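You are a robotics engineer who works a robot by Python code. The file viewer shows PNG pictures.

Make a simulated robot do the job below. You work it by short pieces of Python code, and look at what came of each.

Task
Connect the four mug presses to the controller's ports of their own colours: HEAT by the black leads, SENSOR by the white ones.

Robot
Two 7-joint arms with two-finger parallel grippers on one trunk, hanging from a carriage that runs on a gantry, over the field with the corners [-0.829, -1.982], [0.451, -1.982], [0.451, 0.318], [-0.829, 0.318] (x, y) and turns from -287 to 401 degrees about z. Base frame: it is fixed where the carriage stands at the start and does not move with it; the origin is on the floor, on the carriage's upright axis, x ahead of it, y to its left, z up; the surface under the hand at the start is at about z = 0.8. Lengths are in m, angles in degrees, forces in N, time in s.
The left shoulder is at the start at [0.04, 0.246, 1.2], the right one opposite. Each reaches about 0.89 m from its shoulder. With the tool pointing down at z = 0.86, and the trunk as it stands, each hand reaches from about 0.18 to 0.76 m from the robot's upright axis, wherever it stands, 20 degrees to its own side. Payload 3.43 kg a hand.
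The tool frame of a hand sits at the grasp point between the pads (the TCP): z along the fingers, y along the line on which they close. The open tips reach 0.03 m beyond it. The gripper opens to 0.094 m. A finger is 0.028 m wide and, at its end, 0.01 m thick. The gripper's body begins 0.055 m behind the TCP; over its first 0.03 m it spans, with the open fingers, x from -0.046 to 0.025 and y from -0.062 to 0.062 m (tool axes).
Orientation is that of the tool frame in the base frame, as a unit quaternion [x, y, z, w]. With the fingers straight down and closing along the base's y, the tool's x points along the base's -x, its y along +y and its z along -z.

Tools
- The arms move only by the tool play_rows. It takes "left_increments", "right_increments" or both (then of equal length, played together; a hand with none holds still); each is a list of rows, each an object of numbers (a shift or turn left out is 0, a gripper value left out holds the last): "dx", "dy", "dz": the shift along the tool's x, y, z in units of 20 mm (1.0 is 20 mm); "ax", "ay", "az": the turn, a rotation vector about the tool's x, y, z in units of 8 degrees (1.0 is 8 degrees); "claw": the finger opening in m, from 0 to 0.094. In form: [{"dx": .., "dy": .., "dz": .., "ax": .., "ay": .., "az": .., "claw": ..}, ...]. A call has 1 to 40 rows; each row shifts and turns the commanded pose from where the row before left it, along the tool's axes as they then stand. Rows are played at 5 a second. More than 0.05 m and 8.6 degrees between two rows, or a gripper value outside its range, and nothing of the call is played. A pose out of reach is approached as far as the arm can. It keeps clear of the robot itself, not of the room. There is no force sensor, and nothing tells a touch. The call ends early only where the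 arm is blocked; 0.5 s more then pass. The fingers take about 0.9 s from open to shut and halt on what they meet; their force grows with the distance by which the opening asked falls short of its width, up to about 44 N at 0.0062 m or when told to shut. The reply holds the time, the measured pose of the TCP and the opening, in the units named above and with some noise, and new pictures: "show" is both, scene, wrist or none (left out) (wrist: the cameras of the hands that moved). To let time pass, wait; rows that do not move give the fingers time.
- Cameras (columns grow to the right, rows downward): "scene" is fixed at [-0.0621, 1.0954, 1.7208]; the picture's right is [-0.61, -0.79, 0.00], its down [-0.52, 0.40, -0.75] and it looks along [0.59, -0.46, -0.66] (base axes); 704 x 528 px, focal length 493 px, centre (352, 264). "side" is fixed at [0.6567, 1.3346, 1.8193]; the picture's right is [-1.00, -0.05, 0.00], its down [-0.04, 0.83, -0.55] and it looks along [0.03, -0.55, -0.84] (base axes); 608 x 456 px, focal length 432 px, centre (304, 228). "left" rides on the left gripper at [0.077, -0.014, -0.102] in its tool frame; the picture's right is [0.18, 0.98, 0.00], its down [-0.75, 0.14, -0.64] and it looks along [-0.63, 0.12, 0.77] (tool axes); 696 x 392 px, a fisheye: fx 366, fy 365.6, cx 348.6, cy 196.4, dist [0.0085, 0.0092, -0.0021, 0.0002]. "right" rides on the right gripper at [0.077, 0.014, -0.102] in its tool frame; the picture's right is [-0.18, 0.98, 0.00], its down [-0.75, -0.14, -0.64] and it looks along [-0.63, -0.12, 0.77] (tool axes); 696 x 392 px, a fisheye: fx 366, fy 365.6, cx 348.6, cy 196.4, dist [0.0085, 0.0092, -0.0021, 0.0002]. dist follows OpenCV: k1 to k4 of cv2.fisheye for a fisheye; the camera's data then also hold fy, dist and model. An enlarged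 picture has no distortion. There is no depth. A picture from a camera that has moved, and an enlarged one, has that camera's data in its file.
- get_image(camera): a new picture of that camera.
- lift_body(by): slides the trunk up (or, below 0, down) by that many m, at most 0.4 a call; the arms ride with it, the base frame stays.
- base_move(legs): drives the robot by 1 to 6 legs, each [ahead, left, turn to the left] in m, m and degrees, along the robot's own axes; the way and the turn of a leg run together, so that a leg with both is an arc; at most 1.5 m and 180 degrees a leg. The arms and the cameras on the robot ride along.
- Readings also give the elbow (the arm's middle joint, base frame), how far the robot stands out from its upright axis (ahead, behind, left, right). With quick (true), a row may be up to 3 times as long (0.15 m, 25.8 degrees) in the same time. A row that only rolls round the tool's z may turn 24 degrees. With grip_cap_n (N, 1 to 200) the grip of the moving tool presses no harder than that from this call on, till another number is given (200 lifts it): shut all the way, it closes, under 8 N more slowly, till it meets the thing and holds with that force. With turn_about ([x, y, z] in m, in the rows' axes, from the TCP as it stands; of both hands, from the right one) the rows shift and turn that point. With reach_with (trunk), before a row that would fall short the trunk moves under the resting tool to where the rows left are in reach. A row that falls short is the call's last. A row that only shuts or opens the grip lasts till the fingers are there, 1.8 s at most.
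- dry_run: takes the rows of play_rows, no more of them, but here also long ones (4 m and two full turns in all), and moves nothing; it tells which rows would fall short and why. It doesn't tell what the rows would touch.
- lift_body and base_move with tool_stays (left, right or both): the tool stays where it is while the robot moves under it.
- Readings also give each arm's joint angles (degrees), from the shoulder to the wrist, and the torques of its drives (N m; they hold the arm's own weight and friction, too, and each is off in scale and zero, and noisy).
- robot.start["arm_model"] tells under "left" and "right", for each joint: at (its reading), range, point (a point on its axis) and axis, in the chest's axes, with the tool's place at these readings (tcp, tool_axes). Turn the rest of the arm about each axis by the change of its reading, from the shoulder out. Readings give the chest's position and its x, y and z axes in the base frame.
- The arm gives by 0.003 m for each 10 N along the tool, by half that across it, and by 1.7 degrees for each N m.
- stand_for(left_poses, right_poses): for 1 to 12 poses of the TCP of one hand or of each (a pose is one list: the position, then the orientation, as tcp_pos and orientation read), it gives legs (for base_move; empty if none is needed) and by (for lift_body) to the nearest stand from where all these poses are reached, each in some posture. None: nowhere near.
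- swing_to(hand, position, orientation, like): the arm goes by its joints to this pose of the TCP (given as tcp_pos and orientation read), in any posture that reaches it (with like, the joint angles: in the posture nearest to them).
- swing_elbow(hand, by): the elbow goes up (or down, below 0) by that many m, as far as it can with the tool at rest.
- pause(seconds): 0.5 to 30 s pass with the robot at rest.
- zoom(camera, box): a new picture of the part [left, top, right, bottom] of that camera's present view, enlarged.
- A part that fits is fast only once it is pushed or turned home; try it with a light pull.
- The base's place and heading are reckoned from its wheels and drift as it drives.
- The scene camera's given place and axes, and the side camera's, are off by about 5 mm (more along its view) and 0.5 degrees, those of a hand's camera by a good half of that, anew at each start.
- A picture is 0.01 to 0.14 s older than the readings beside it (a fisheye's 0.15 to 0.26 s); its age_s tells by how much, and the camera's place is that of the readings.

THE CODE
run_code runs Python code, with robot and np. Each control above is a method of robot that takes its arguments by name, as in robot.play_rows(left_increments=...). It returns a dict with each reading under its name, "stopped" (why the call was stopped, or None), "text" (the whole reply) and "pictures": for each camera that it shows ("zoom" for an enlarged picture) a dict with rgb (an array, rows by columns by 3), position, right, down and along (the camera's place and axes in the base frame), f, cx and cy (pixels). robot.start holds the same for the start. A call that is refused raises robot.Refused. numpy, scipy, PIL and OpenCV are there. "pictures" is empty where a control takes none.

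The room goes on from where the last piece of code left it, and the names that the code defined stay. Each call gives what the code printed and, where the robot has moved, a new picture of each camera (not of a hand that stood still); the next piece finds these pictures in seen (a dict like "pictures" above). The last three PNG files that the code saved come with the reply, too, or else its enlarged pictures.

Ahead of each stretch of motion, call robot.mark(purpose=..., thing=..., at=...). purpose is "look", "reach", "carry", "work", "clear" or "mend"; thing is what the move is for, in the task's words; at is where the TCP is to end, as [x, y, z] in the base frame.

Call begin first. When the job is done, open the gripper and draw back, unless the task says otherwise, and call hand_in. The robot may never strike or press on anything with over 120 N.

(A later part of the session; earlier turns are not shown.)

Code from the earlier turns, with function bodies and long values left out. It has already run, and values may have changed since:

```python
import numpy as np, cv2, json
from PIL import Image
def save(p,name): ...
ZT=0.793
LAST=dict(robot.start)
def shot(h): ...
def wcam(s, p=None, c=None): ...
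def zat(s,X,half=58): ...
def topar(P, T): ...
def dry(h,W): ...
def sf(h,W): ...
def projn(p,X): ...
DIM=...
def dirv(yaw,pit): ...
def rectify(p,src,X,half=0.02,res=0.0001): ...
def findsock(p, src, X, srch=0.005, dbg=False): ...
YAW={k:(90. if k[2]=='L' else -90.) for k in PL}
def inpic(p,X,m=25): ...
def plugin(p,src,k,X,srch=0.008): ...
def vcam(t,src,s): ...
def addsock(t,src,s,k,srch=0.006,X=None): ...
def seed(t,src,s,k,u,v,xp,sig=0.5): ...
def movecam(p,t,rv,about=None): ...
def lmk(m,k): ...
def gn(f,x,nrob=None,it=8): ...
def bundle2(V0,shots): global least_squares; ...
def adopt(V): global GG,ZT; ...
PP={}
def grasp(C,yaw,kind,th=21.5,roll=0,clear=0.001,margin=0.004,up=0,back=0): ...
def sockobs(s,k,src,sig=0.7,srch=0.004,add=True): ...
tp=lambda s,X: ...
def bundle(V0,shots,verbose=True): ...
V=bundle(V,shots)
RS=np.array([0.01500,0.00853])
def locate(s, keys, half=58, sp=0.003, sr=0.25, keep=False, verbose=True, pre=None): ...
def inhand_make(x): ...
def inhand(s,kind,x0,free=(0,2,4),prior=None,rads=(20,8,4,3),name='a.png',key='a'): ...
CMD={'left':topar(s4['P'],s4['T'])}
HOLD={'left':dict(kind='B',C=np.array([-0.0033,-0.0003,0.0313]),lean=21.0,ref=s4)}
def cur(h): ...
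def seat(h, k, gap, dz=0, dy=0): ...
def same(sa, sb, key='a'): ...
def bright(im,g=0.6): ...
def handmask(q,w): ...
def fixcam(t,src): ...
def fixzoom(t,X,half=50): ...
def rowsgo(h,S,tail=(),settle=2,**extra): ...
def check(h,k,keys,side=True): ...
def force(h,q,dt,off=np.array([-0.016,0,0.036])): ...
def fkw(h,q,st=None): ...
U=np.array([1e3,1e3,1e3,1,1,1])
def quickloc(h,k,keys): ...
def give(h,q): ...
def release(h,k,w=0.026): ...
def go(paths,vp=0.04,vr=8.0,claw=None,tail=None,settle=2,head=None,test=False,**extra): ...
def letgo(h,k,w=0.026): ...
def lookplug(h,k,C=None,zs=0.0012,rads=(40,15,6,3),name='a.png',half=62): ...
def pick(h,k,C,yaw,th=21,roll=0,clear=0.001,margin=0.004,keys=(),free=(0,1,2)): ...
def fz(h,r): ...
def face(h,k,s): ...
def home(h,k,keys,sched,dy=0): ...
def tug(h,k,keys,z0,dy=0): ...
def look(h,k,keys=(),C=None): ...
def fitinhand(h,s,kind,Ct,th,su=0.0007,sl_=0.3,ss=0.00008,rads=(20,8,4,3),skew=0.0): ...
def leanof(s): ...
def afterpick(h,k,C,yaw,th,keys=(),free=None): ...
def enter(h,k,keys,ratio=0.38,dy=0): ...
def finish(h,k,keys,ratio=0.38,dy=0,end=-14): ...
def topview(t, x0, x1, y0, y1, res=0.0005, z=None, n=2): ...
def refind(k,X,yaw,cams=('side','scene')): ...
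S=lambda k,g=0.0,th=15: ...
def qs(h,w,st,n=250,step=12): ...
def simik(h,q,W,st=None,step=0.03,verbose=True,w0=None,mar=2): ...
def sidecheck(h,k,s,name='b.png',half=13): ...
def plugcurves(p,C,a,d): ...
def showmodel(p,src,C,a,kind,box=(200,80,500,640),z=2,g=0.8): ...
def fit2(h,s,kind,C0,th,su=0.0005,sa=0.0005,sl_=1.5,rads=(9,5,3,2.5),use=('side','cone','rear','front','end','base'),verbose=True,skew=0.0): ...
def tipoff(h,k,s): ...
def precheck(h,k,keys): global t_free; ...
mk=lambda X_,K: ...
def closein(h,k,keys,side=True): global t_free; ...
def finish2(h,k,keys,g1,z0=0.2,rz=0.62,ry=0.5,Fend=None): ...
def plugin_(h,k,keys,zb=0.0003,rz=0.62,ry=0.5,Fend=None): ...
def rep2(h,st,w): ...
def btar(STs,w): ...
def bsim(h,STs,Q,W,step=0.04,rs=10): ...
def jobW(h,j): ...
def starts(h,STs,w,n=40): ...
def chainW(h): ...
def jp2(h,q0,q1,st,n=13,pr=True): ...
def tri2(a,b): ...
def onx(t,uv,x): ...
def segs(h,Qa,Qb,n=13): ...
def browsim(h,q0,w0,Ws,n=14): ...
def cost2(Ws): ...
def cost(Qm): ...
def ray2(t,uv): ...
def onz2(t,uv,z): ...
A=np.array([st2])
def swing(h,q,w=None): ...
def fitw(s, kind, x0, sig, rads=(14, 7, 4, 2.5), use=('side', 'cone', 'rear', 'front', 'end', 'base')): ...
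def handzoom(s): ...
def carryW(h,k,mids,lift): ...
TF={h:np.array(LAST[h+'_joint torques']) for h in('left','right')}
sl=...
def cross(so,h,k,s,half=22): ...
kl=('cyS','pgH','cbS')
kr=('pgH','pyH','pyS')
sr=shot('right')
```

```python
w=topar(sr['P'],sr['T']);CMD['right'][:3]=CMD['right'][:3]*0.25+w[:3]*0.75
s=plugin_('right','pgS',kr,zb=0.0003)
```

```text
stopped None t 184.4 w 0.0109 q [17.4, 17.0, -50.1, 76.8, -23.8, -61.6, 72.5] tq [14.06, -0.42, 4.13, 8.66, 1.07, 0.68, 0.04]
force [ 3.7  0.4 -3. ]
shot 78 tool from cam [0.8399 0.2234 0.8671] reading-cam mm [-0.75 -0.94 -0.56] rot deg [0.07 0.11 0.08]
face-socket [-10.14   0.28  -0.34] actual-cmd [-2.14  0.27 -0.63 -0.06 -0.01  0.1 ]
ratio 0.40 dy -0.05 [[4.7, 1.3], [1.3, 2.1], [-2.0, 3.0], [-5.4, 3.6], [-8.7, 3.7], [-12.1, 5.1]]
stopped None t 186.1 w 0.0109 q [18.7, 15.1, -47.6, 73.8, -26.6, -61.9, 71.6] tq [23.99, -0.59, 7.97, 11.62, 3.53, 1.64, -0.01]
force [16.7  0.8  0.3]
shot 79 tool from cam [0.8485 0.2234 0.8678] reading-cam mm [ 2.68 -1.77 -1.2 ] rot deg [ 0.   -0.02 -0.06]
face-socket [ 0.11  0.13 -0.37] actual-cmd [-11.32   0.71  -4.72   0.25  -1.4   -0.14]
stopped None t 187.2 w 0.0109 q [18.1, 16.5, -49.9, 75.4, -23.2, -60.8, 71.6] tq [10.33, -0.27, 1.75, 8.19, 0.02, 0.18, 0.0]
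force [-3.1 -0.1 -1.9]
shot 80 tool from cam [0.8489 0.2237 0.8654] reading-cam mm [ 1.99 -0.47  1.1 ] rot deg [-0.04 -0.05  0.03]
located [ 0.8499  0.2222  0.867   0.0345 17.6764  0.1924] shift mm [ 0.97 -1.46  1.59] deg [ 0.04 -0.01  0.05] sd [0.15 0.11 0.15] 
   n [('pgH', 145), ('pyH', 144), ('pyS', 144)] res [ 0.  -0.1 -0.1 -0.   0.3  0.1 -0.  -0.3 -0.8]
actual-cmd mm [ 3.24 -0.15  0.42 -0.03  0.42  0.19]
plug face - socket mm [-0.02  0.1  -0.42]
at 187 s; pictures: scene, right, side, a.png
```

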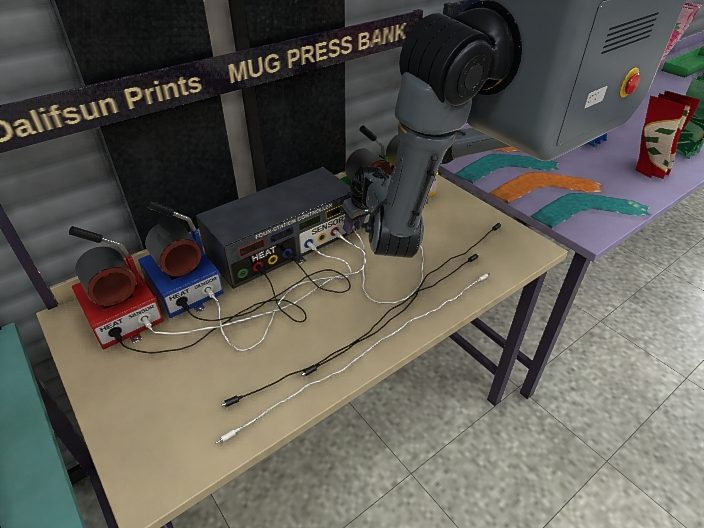

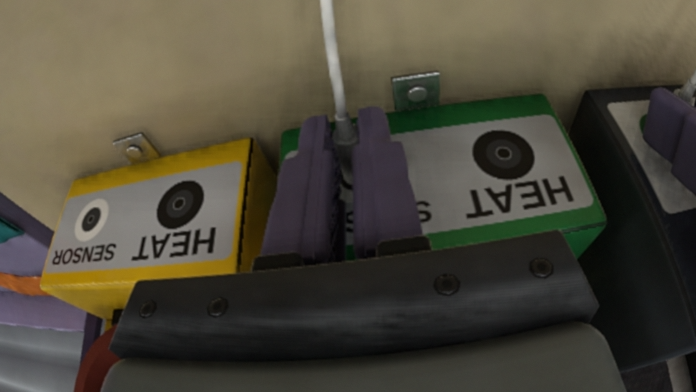

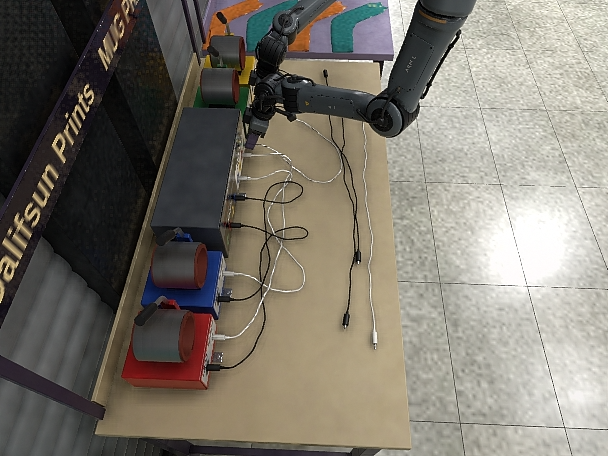

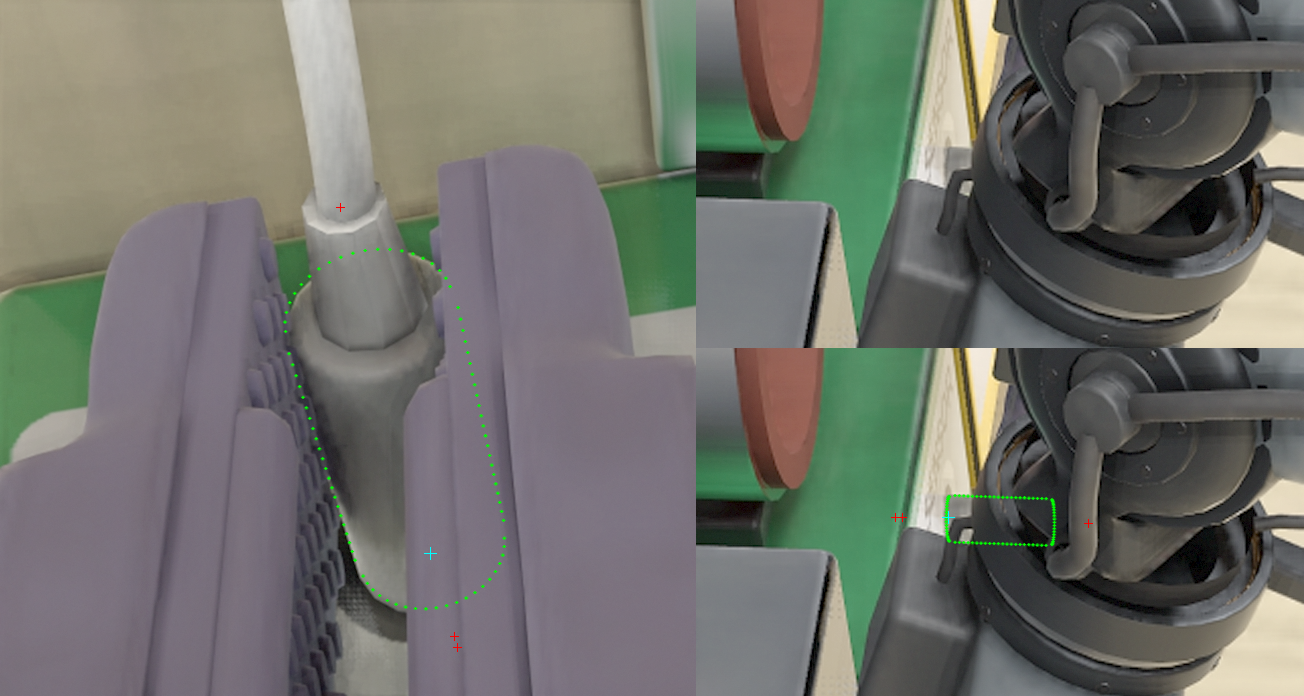

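```python
save(topview('side',0.43,0.75,-0.06,1.05,0.0007),'a.png');save(topview('scene',0.43,0.75,-0.06,1.05,0.0007),'b.png')
for k in('W4L','B3L','B4L','W4R','B3R','B4R'):refind(k,PP[k],YAW[k])
save(np.vstack([topview('side',0.50,0.58,0.66,0.86,0.0002,z=ZT+0.0022),topview('scene',0.50,0.58,0.66,0.86,0.0002,z=ZT+0.0022)]),'c.png')
```

```text
W4L [ 0.4998  0.9806  0.8075 90.0482] med 0.38 149 | free dz -0.2 pitch 0.4
B3L [ 0.5672  0.9379  0.8087 81.4502] med 0.30 150 | free dz -0.1 pitch -0.6
B4L [ 0.5328  0.7599  0.8087 88.5359] med 0.25 111 | free dz -0.2 pitch -0.2
W4R [  0.5036   0.2104   0.8075 -89.9395] med 0.33 93 | free dz 0.5 pitch 0.2
B3R [  0.5755   0.1711   0.8087 -87.0026] med 0.11 80 | free dz -2.7 pitch 0.6
B4R [  0.6323   0.0023   0.8087 -82.5967] med 0.23 162 | free dz -0.3 pitch 0.4
at 187 s; pictures: a.png, b.png, c.png
```

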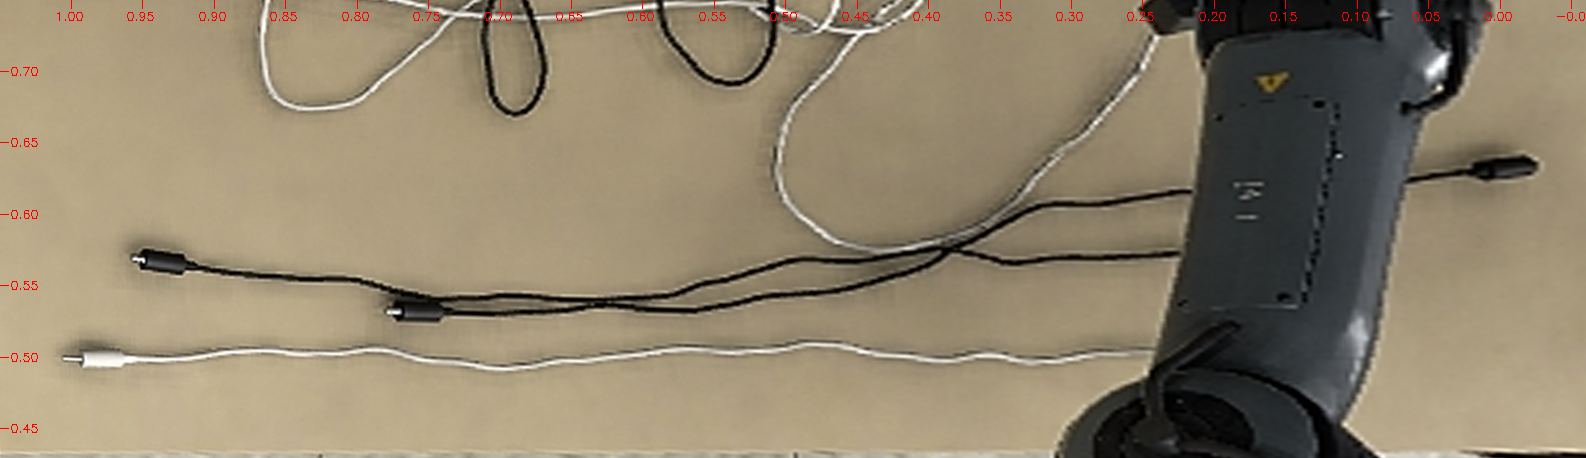

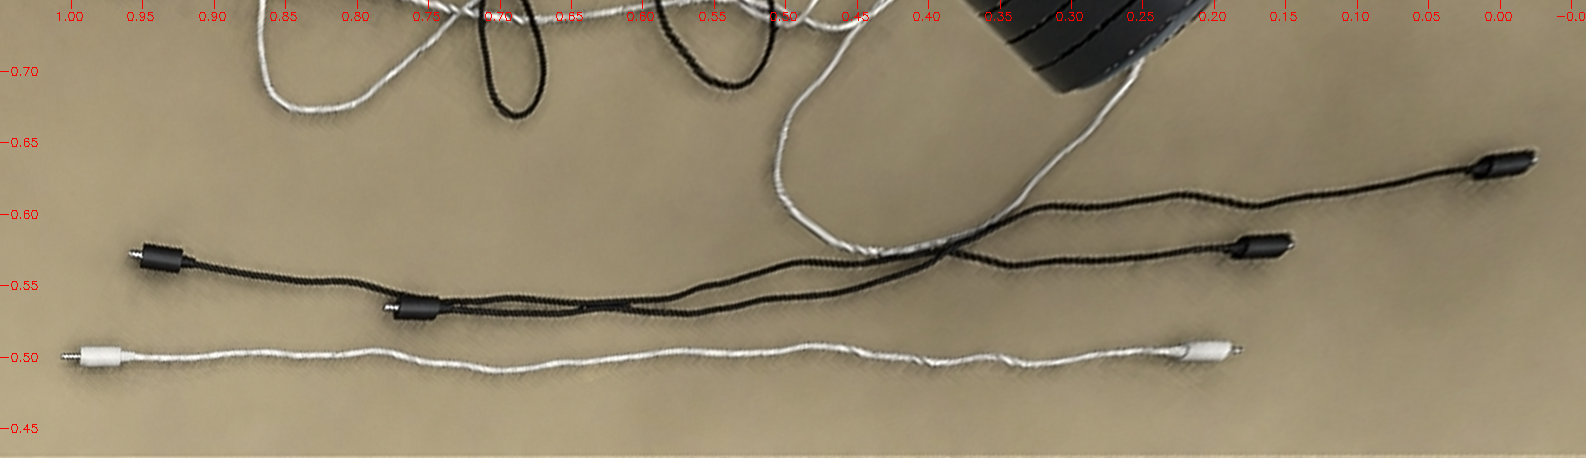

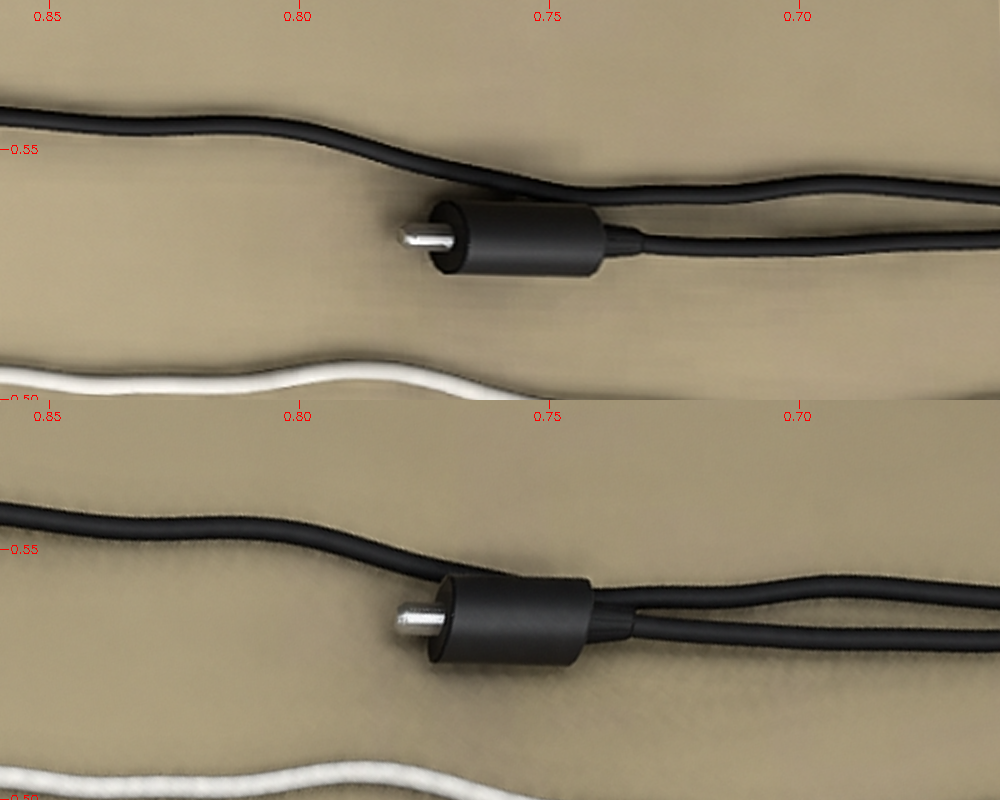

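```python
JOBS=[('W3','cgS','pgS'),('B3','cgH','pgH'),('B4','cyH','pyH'),('W4','cyS','pyS')]
def reachW(h,k,th,mids,out=(-0.025,0,0.055)):
    c=cur(h);g=grasp(PP[k],YAW[k],k[0],th,0,0.0012,0.004,up=0.028,back=0.002)
    return [c+np.r_[out,0,0,0]]+[np.r_[m,th,0] for m in mids]+[g+[0,0,0.05,0,0,0],g]
RL=reachW('left','B3L',21,[[0.74,0.55,0.94,25],[0.61,0.85,0.93,70]]);RR=reachW('right','B3R',15,[[0.69,0.19,0.93,-45]])
go({'left':RL,'right':RR},vp=0.04,test=True)
for h,R_ in(('left',RL),('right',RR)):
    W=[cur(h)]+R_+chainW(h)[8:];o,M,ez=bsim(h,A,np.array([LAST[h+'_joint angles']],float),W);print(h,np.round(M[0]))
    for i in range(len(R_)+2,len(W),4):print('   ',np.round(W[i][:4],2),np.round(o[0,i]))
    print(dry(h,W[1:len(R_)+9]))
```

```text
test: 21 every row is in reach
left [29. 31. 32. 20. 20. 23. 23. 24. 23. 23. 26. 34. 28. 25. 22. 20. 20. 25. 29. 32. 28. 20. 19. 25. 23. 18. 30. 31. 32.]
    [ 0.57  0.92  0.83 81.45] [-18.   3.  48.  82.  -4. -55.  41.]
    [0.86 0.74 0.87 0.  ] [  3.  13.  20.  71. -30. -54.  10.]
    [ 0.53  0.75  0.83 88.54] [-37.  -3.  16. 100.  23. -56.  54.]
    [0.86 0.65 0.87 0.  ] [ -1.  10.   7.  79. -21. -56.  15.]
    [ 0.5   0.97  0.83 90.05] [-18.   4.  58.  78.  -8. -54.  44.]
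    [0.86 0.48 0.87 0.  ] [  1.   8. -20.  81.  -0. -59.  22.]
every row is in reach
right [39. 41. 26. 19. 23. 20. 26. 20. 20. 26. 29. 30. 28. 28. 37. 31. 31. 36. 44. 35. 25. 10. 10. 10. 19. 33. 45. 30.]
    [  0.57   0.18   0.83 -87.  ] [ -6.  25. -63.  96.  13. -84. 139.]
    [0.86 0.29 0.87 0.  ] [ 24.   6. -53.  64. -25. -62.  75.]
    [  0.63   0.01   0.83 -82.6 ] [-22.  28. -25.  99.  -2. -73. 118.]
    [0.86 0.13 0.87 0.  ] [ 14.  21. -35.  76. -33. -58.  67.]
    [  0.5    0.22   0.83 -89.94] [ -3.  25. -77.  97.   6. -86. 161.]
    [0.86 0.06 0.87 0.  ] [ 12.  26. -28.  76. -38. -54.  64.]
every row is in reach
at 187 s; pictures: scene, side
```

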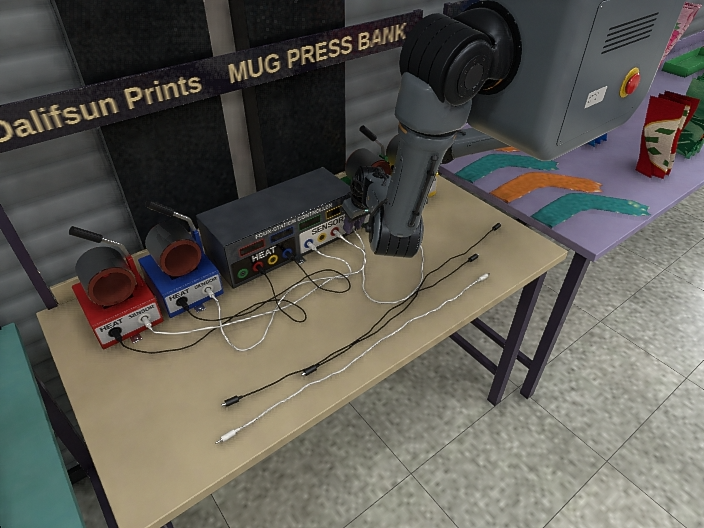

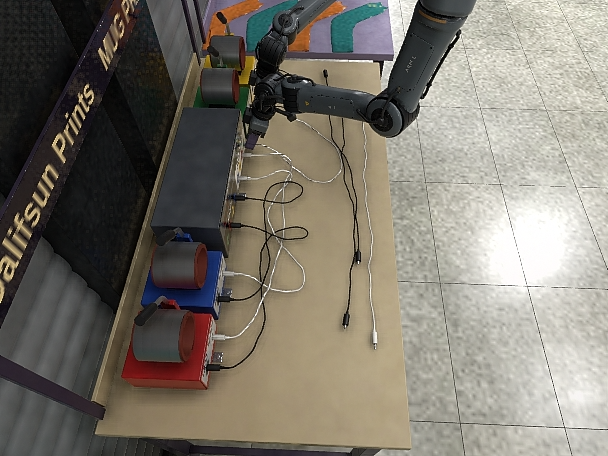

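```python
letgo('right','pgS',0.025)
RL=reachW('left','B3L',21,[[0.74,0.55,0.94,25],[0.61,0.85,0.93,70]],(-0.022,0,0.065));RR=reachW('right','B3R',15,[[0.69,0.19,0.93,-45]])
robot.mark(purpose='reach',thing='both plugs of the black lead for green HEAT',at=[float(v) for v in RL[-1][:3]])
r=go({'left':RL,'right':RR},vp=0.04,settle=4)
def look2(h,k,keys=()):
    s=look(h,k,keys);x,im=fitw(s,k[0],s['x'][:5],[.002,.002,.002,2,2],rads=(7,4,2.5));s['xw']=x;s['im2']=im;return s
if r:
    sl=look2('left','B3L');sr=look2('right','B3R');save(np.hstack([sl['im'],sr['im']]),'a.png');save(np.hstack([sl['im2'],sr['im2']]),'b.png')
```

```text
released None 0.0249
stopped: None | t 192.9 | base [0.3873, 0.3099, -0.1] chest z 1.4803
left [0.5667, 0.9239, 0.8633] [-0.639, 0.747, 0.12, 0.137] w 0.0255 q [-19.0, 1.8, 48.4, 88.0, -4.9, -59.2, 41.6] elbow [0.3366, 0.5916, 1.1524]
right [0.5733, 0.1868, 0.862] [0.683, 0.719, -0.09, 0.094] w 0.0249 q [-5.4, 27.0, -64.9, 102.0, 16.2, -88.6, 137.6] elbow [0.4081, -0.0647, 1.1663]
left rows 23 cmd [ 0.5649  0.9224  0.8632 81.4502 21.      0.    ] reading-cmd [ 1.8  1.5  0.1 -0.3 -0.   0.2] tq [-1.0, 6.65, 3.06, 8.53, 0.28, 0.23, 0.15]
right rows 23 cmd [  0.5748   0.1843   0.8627 -87.0026  15.       0.    ] reading-cmd [-1.5  2.5 -0.7 -0.1 -0.  -0.1] tq [3.15, 0.95, 0.1, 10.53, 0.36, 0.24, -0.07]
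shot 81 tool from cam [0.5652 0.9247 0.8623] reading-cam mm [ 1.52 -0.77  1.  ] rot deg [-0.16  0.05 -0.11]
B3L [ 0.5669  0.9374  0.8079 81.659 ] vs map mm [-0.3 -0.4 -0.8] med 0.52 70 | free: dz -1.39 pitch 1.0
fitw [ 0.567   0.9362  0.8091 81.8779 -1.0259] n [14, 7, 6, 14, 8, 6, 19, 11, 7] med 0.44 sd [0.02 0.28 0.26 0.09 0.23]
shot 82 tool from cam [0.5728 0.1858 0.8615] reading-cam mm [0.47 1.03 0.46] rot deg [ 0.15  0.04 -0.09]
B3R [  0.5764   0.1698   0.8075 -87.2157] vs map mm [ 0.9 -1.4 -1.2] med 0.49 74 | free: dz -1.81 pitch 1.4
fitw [  0.5765   0.1711   0.8089 -87.3098  -1.0167] n [14, 8, 6, 14, 7, 6, 19, 11, 7] med 0.41 sd [0.03 0.28 0.3  0.09 0.27]
at 193 s; pictures: scene, right, left, side, a.png, b.png
```

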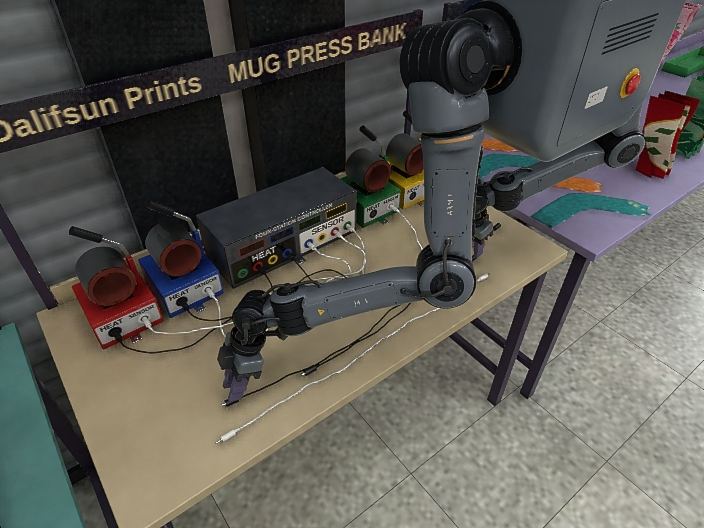

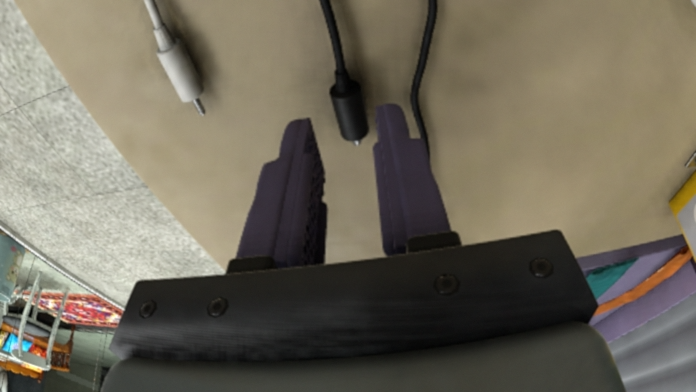

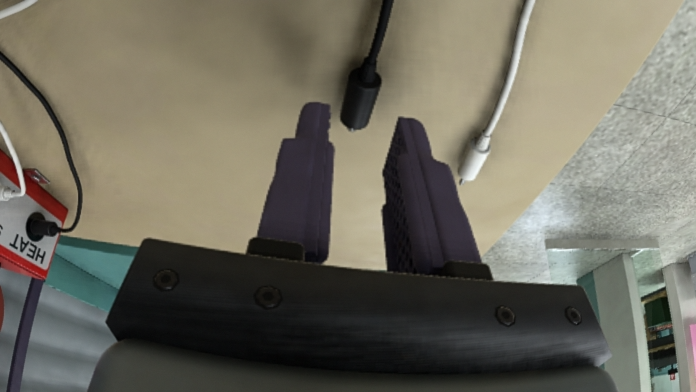

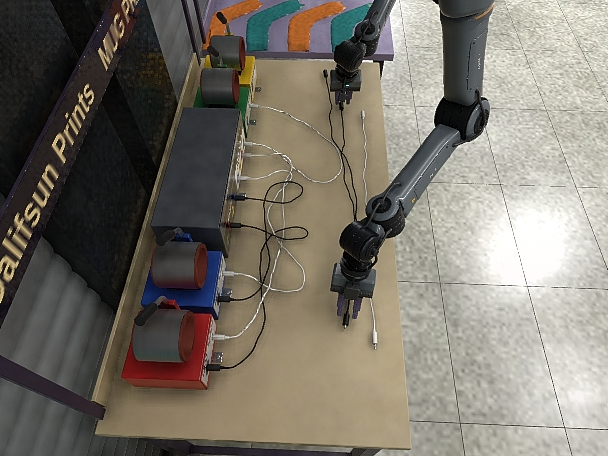

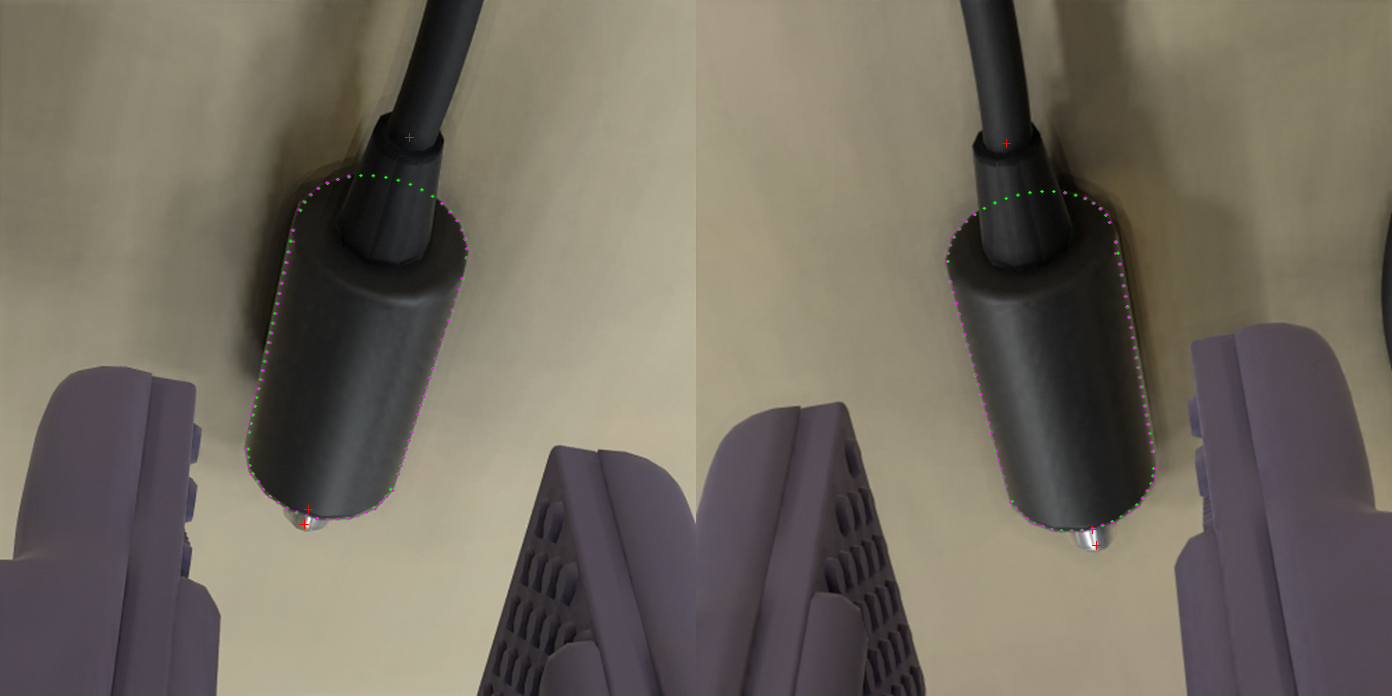

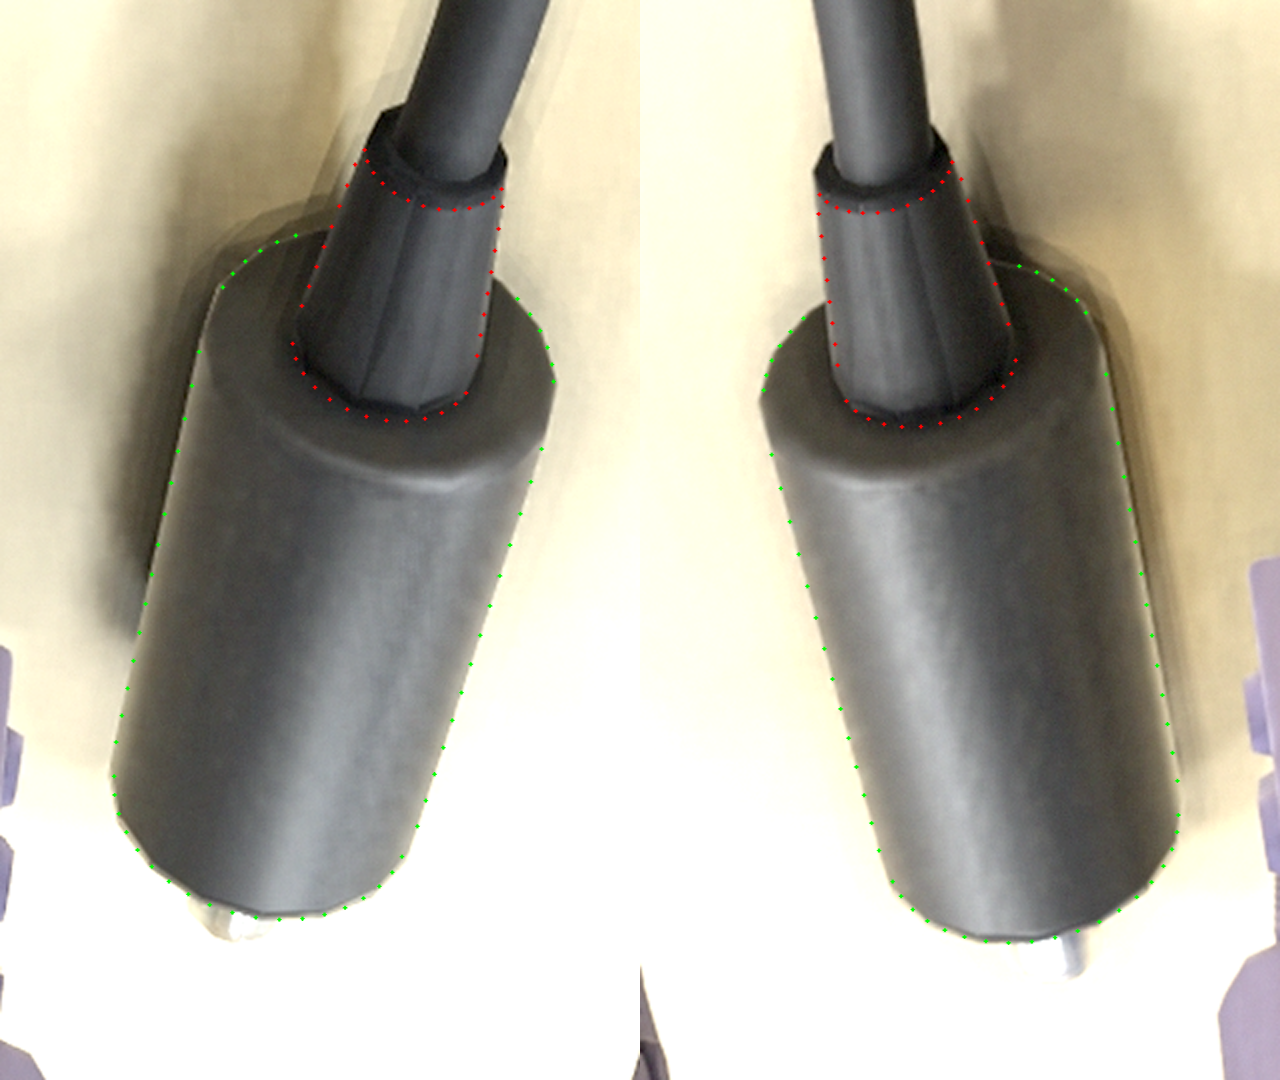

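```python
def atz(s,kind):
    x=s['xw'];c=wcam(s)['position'];d=x[:3]-c;z=0.7*(ZT+DIM[kind]['R'])+0.15*x[2]+0.15*s['x'][2];return c+d*(z-c[2])/d[2],0.5*(x[3]+s['x'][3])
def pick2(kl,kr,sl,sr,thl=21,thr=15,ml=0.004,mr=0.004):
    Cl,yl=atz(sl,kl[0]);Cr,yr=atz(sr,kr[0]);print(Cl,yl,Cr,yr)
    g_l=grasp(Cl,yl,kl[0],thl,0,0.0012,ml);g_r=grasp(Cr,yr,kr[0],thr,0,0.0012,mr)
    r=go({'left':[g_l],'right':[g_r]},vp=0.014,tail=[{'dx':0.0},{'claw':0.0}],settle=2)
    a=afterpick('left',kl,Cl,yl,thl,());b=afterpick('right',kr,Cr,yr,thr,());ims=[]
    for h,s in(('left',a),('right',b)):ims.append(fit2(h,s,kl[0],HOLD[h]['C'],HOLD[h]['lean'])['im'][:1060])
    save(np.hstack(ims),'c.png')
robot.mark(purpose='reach',thing='both plugs of the black lead for green HEAT',at=[float(v) for v in CMD['left'][:3]-[0,0,0.028]])
pick2('B3L','B3R',sl,sr)
```

```text
[0.567  0.9367 0.8086] 81.76843028134833 [0.5765 0.1707 0.8085] -87.26277874099975
stopped: None | t 195.1 | base [0.3873, 0.3099, -0.1] chest z 1.4803
left [0.5646, 0.9258, 0.8351] [-0.642, 0.744, 0.121, 0.138] w 0.0129 q [-17.5, 3.2, 47.1, 81.4, -3.1, -54.8, 41.4] elbow [0.3443, 0.6002, 1.1524]
right [0.5751, 0.183, 0.8344] [0.685, 0.717, -0.091, 0.094] w 0.0129 q [-6.3, 24.8, -62.9, 96.1, 16.0, -84.3, 136.5] elbow [0.4058, -0.0498, 1.1618]
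left rows 8 cmd [ 0.565   0.9231  0.8351 81.7684 21.      0.    ] reading-cmd [-0.4  2.7 -0.  -0.2  0.2  0.2] tq [-0.52, 7.57, 2.82, 8.2, 0.27, 0.22, 0.17]
right rows 8 cmd [  0.576    0.1819   0.8346 -87.2628  15.       0.    ] reading-cmd [-0.9  1.1 -0.2 -0.1  0.  -0.1] tq [2.92, 0.76, -0.07, 10.18, 0.39, 0.11, -0.01]
shot 83 tool from cam [0.5663 0.927  0.8343] reading-cam mm [-1.71 -1.15  0.8 ] rot deg [-0.06 -0.06 -0.08]
expected in hand [-3.27 -0.   29.65] lean 21.184341165969116
fit along,side,up,lean,skew [-1.22 -0.3   0.77 20.98  0.14] sd [0.26 0.06 0.21 0.23 0.11] n [15, 7, 10] med 0.39 C [-2.4  -0.3  28.49]
shot 84 tool from cam [0.5752 0.1836 0.8339] reading-cam mm [-0.08 -0.64  0.5 ] rot deg [0.15 0.02 0.06]
expected in hand [-4.07  0.   28.07] lean 15.106962628731594
fit along,side,up,lean,skew [-0.48  0.16 -0.28 14.74 -0.12] sd [0.23 0.05 0.22 0.25 0.11] n [21, 9, 10] med 0.69 C [-3.53  0.16 28.21]
along,side,up,lean,skew [-0.24 -0.26  0.15 21.35  0.19] sd [0.26 0.06 0.2  0.19 0.12] n [0, 8, 3, 12, 6, 5, 6, 13, 12] med 0.35 tip side -0.18 up -0.00
along,side,up,lean,skew [ 0.04  0.16 -0.01 14.87 -0.23] sd [0.25 0.05 0.23 0.2  0.12] n [13, 4, 5, 0, 5, 3, 8, 13, 11] med 0.44 tip side 0.07 up -0.06
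at 195 s; pictures: scene, right, left, side, a.png, b.png, c.png
```

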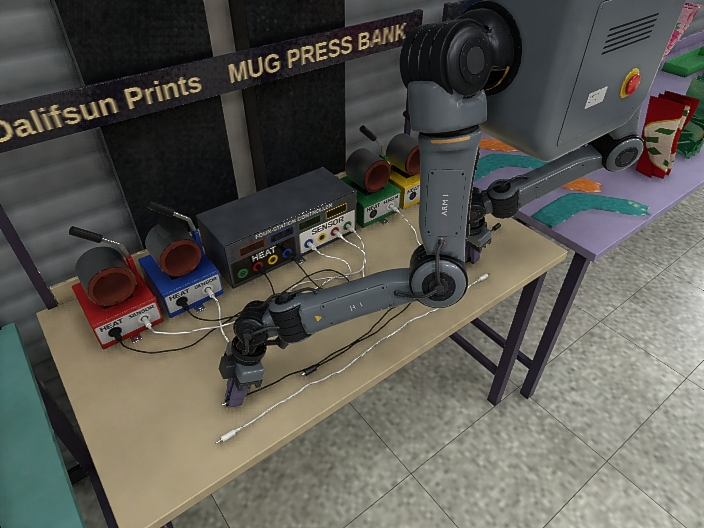

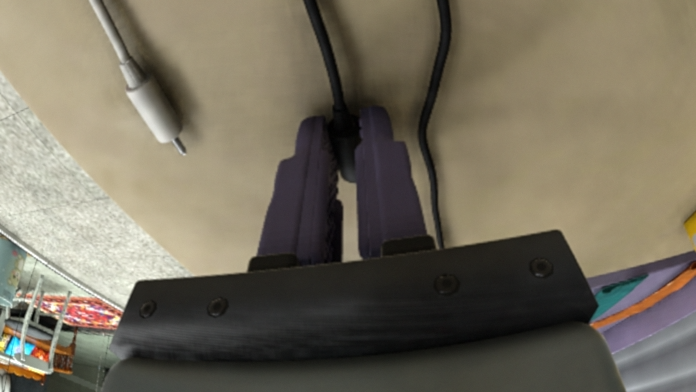

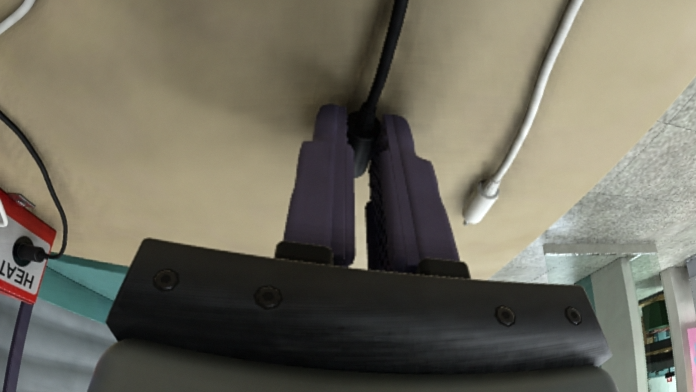

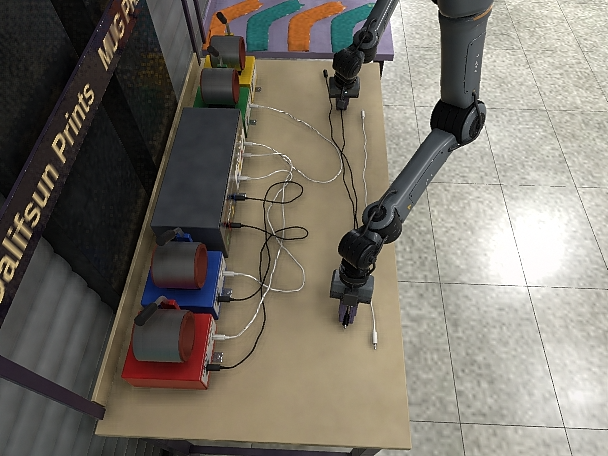

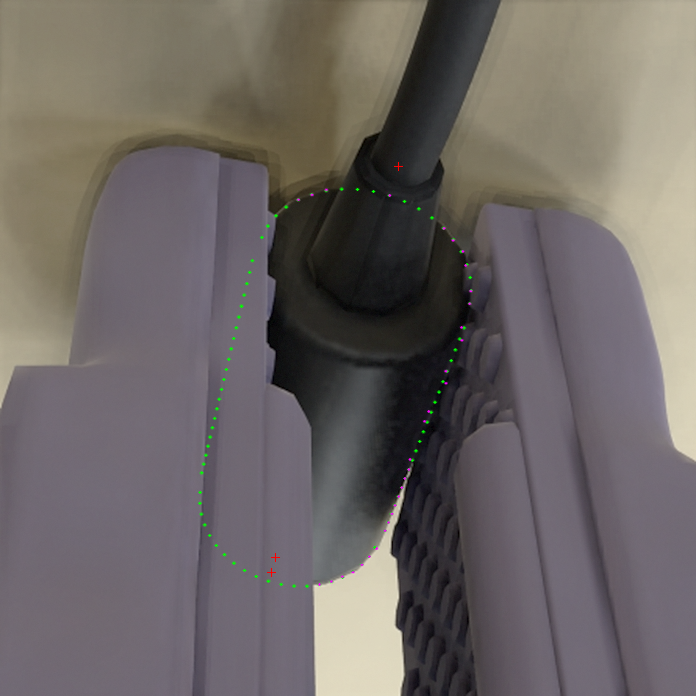

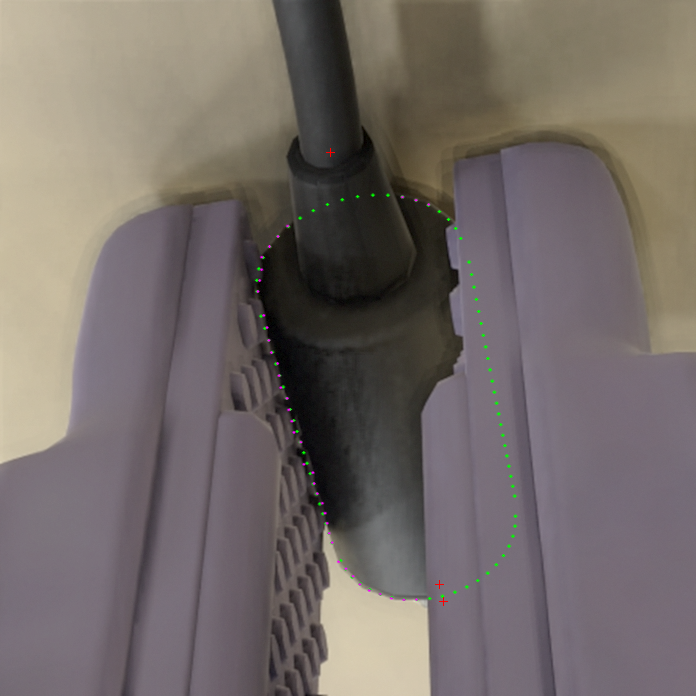

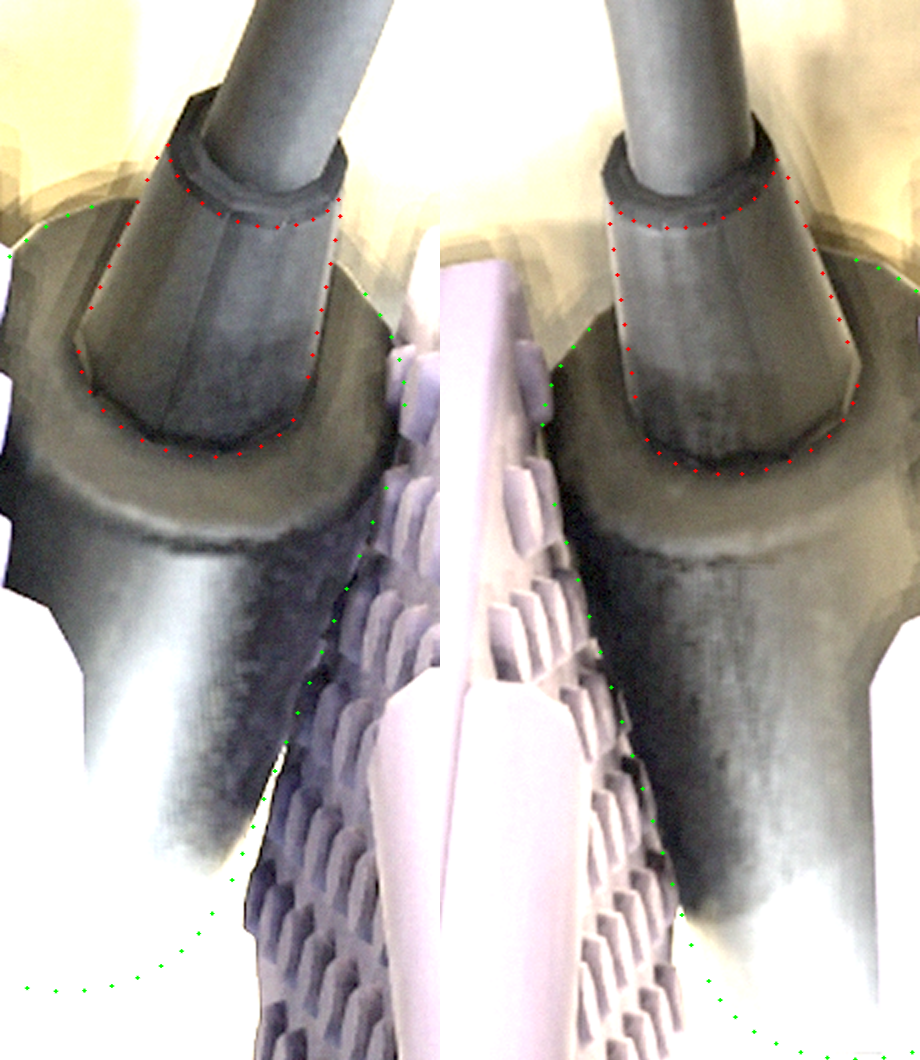

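```python
PL=carryW('left','cgH',[[0.68,0.80,0.92,45]],[0.005,-0.015,0.06]);PR=carryW('right','pgH',[[0.68,0.265,0.915,-45]],[0.005,0.015,0.06])
robot.mark(purpose='carry',thing='black lead to the green HEAT port and the green press',at=[float(v) for v in PL[-1][:3]])
r=go({'left':PL,'right':PR},vp=0.03,vr=7,settle=4)
TF={h:np.array(LAST[h+'_joint torques']) for h in('left','right')}
kl=('cyH','pbS','pbH','cbH');kr=('pgS','cgS','pyH','cyS')
if r:
    sl=precheck('left','cgH',kl);sr=precheck('right','pgH',kr)
    save(np.vstack([np.asarray(Image.open('b.png')),np.asarray(Image.open('d.png'))]),'b.png')
```

```text
stopped: None | t 199.4 | base [0.3873, 0.3099, -0.1] chest z 1.4804
left [0.8367, 0.7419, 0.8689] [0.001, 0.983, 0.001, 0.183] w 0.0129 q [-1.6, 12.7, 20.5, 75.8, -32.8, -53.2, 12.4] elbow [0.4475, 0.6445, 1.1523]
right [0.8371, 0.2931, 0.8664] [0.001, 0.992, -0.002, 0.129] w 0.0129 q [23.9, 8.9, -57.0, 68.1, -28.3, -63.1, 82.2] elbow [0.5792, 0.0399, 1.1766]
left rows 21 cmd [ 0.8358  0.7403  0.8668  0.0686 20.9785  0.    ] reading-cmd [ 0.9  1.6  2.1 -0.2  0.1  0.1] tq [7.25, 6.26, 2.25, 8.74, 0.04, 0.33, 0.2]
right rows 21 cmd [ 0.8382  0.2921  0.8674  0.0686 14.7416  0.    ] reading-cmd [-1.1  1.  -1.  -0.2  0.1 -0.2] tq [14.1, -3.07, 2.65, 10.02, 0.55, 0.3, 0.04]
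shot 85 tool from cam [0.8362 0.7415 0.8684] reading-cam mm [0.47 0.43 0.46] rot deg [-0.07  0.14 -0.  ]
located [ 0.8366  0.7404  0.8688 -0.0654 21.2397  0.051 ] shift mm [ 0.37 -1.11  0.37] deg [-0.15 -0.    0.02] sd [0.15 0.2  0.2 ] 
   n [('cyH', 144), ('pbS', 110), ('pbH', 97), ('cbH', 100)] res [-0.1  0.1 -0.6  0.1  0.1 -0.9  0.1 -0.3  0.  -0.3 -0.2 -0.2]
loc-cmd [ 0.76  0.03  2.04 -0.13  0.26  0.05]
along,side,up,lean,skew [-0.24 -0.26  0.15 21.35  0.19] sd [0.26 0.06 0.2  0.19 0.12] n [0, 8, 3, 12, 6, 5, 6, 13, 12] med 0.35 tip side -0.18 up -0.00
along,side,up,lean,skew [-0.04 -0.31 -0.15 21.   -0.06] sd [0.26 0.06 0.2  0.21 0.13] n [0, 8, 3, 11, 8, 5, 6, 10, 12] med 0.55 tip side -0.34 up -0.16
tip [-7.12 -0.05  2.2 ] give [ 0.6679 -0.0113  0.5   ]
side px per mm: x [-6.01 -0.22] y [-0.84  5.14] z [-0.9  -3.17] socket at [243.7 228.3] tip at [284.6 222.6]
shot 86 tool from cam [0.8367 0.2929 0.8668] reading-cam mm [ 0.41  0.18 -0.38] rot deg [0.06 0.1  0.09]
located [ 0.838   0.2926  0.8661 -0.0594 14.9157 -0.1835] shift mm [ 1.36 -0.36 -0.64] deg [ 0.09 -0.    0.17] sd [0.12 0.08 0.19] 
   n [('pgS', 114), ('cgS', 110), ('pyH', 140), ('cyS', 137)] res [-0.1  0.  -1.6  0.2  0.1  0.3  0.  -0.1 -0.2 -0.2 -0.1  1. ]
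loc-cmd [-0.17  0.48 -1.28 -0.13  0.17 -0.18]
along,side,up,lean,skew [ 0.04  0.16 -0.01 14.87 -0.23] sd [0.25 0.05 0.23 0.2  0.12] n [13, 4, 5, 0, 5, 3, 8, 13, 11] med 0.44 tip side 0.07 up -0.06
along,side,up,lean,skew [-0.12  0.2   0.23 14.14  0.06] sd [0.24 0.05 0.23 0.26 0.13] n [9, 7, 5, 0, 8, 3, 8, 3, 13] med 0.43 tip side 0.23 up 0.48
tip [-8.09  0.31 -1.17] give [ 0.6611 -0.0923  0.399 ]
side px per mm: x [-4.95 -0.14] y [-0.57  3.49] z [-0.55 -3.75] socket at [262.1 227.9] tip at [302.6 234.5]
at 199 s; pictures: scene, right, left, side, c.png, d.png, b.png
```

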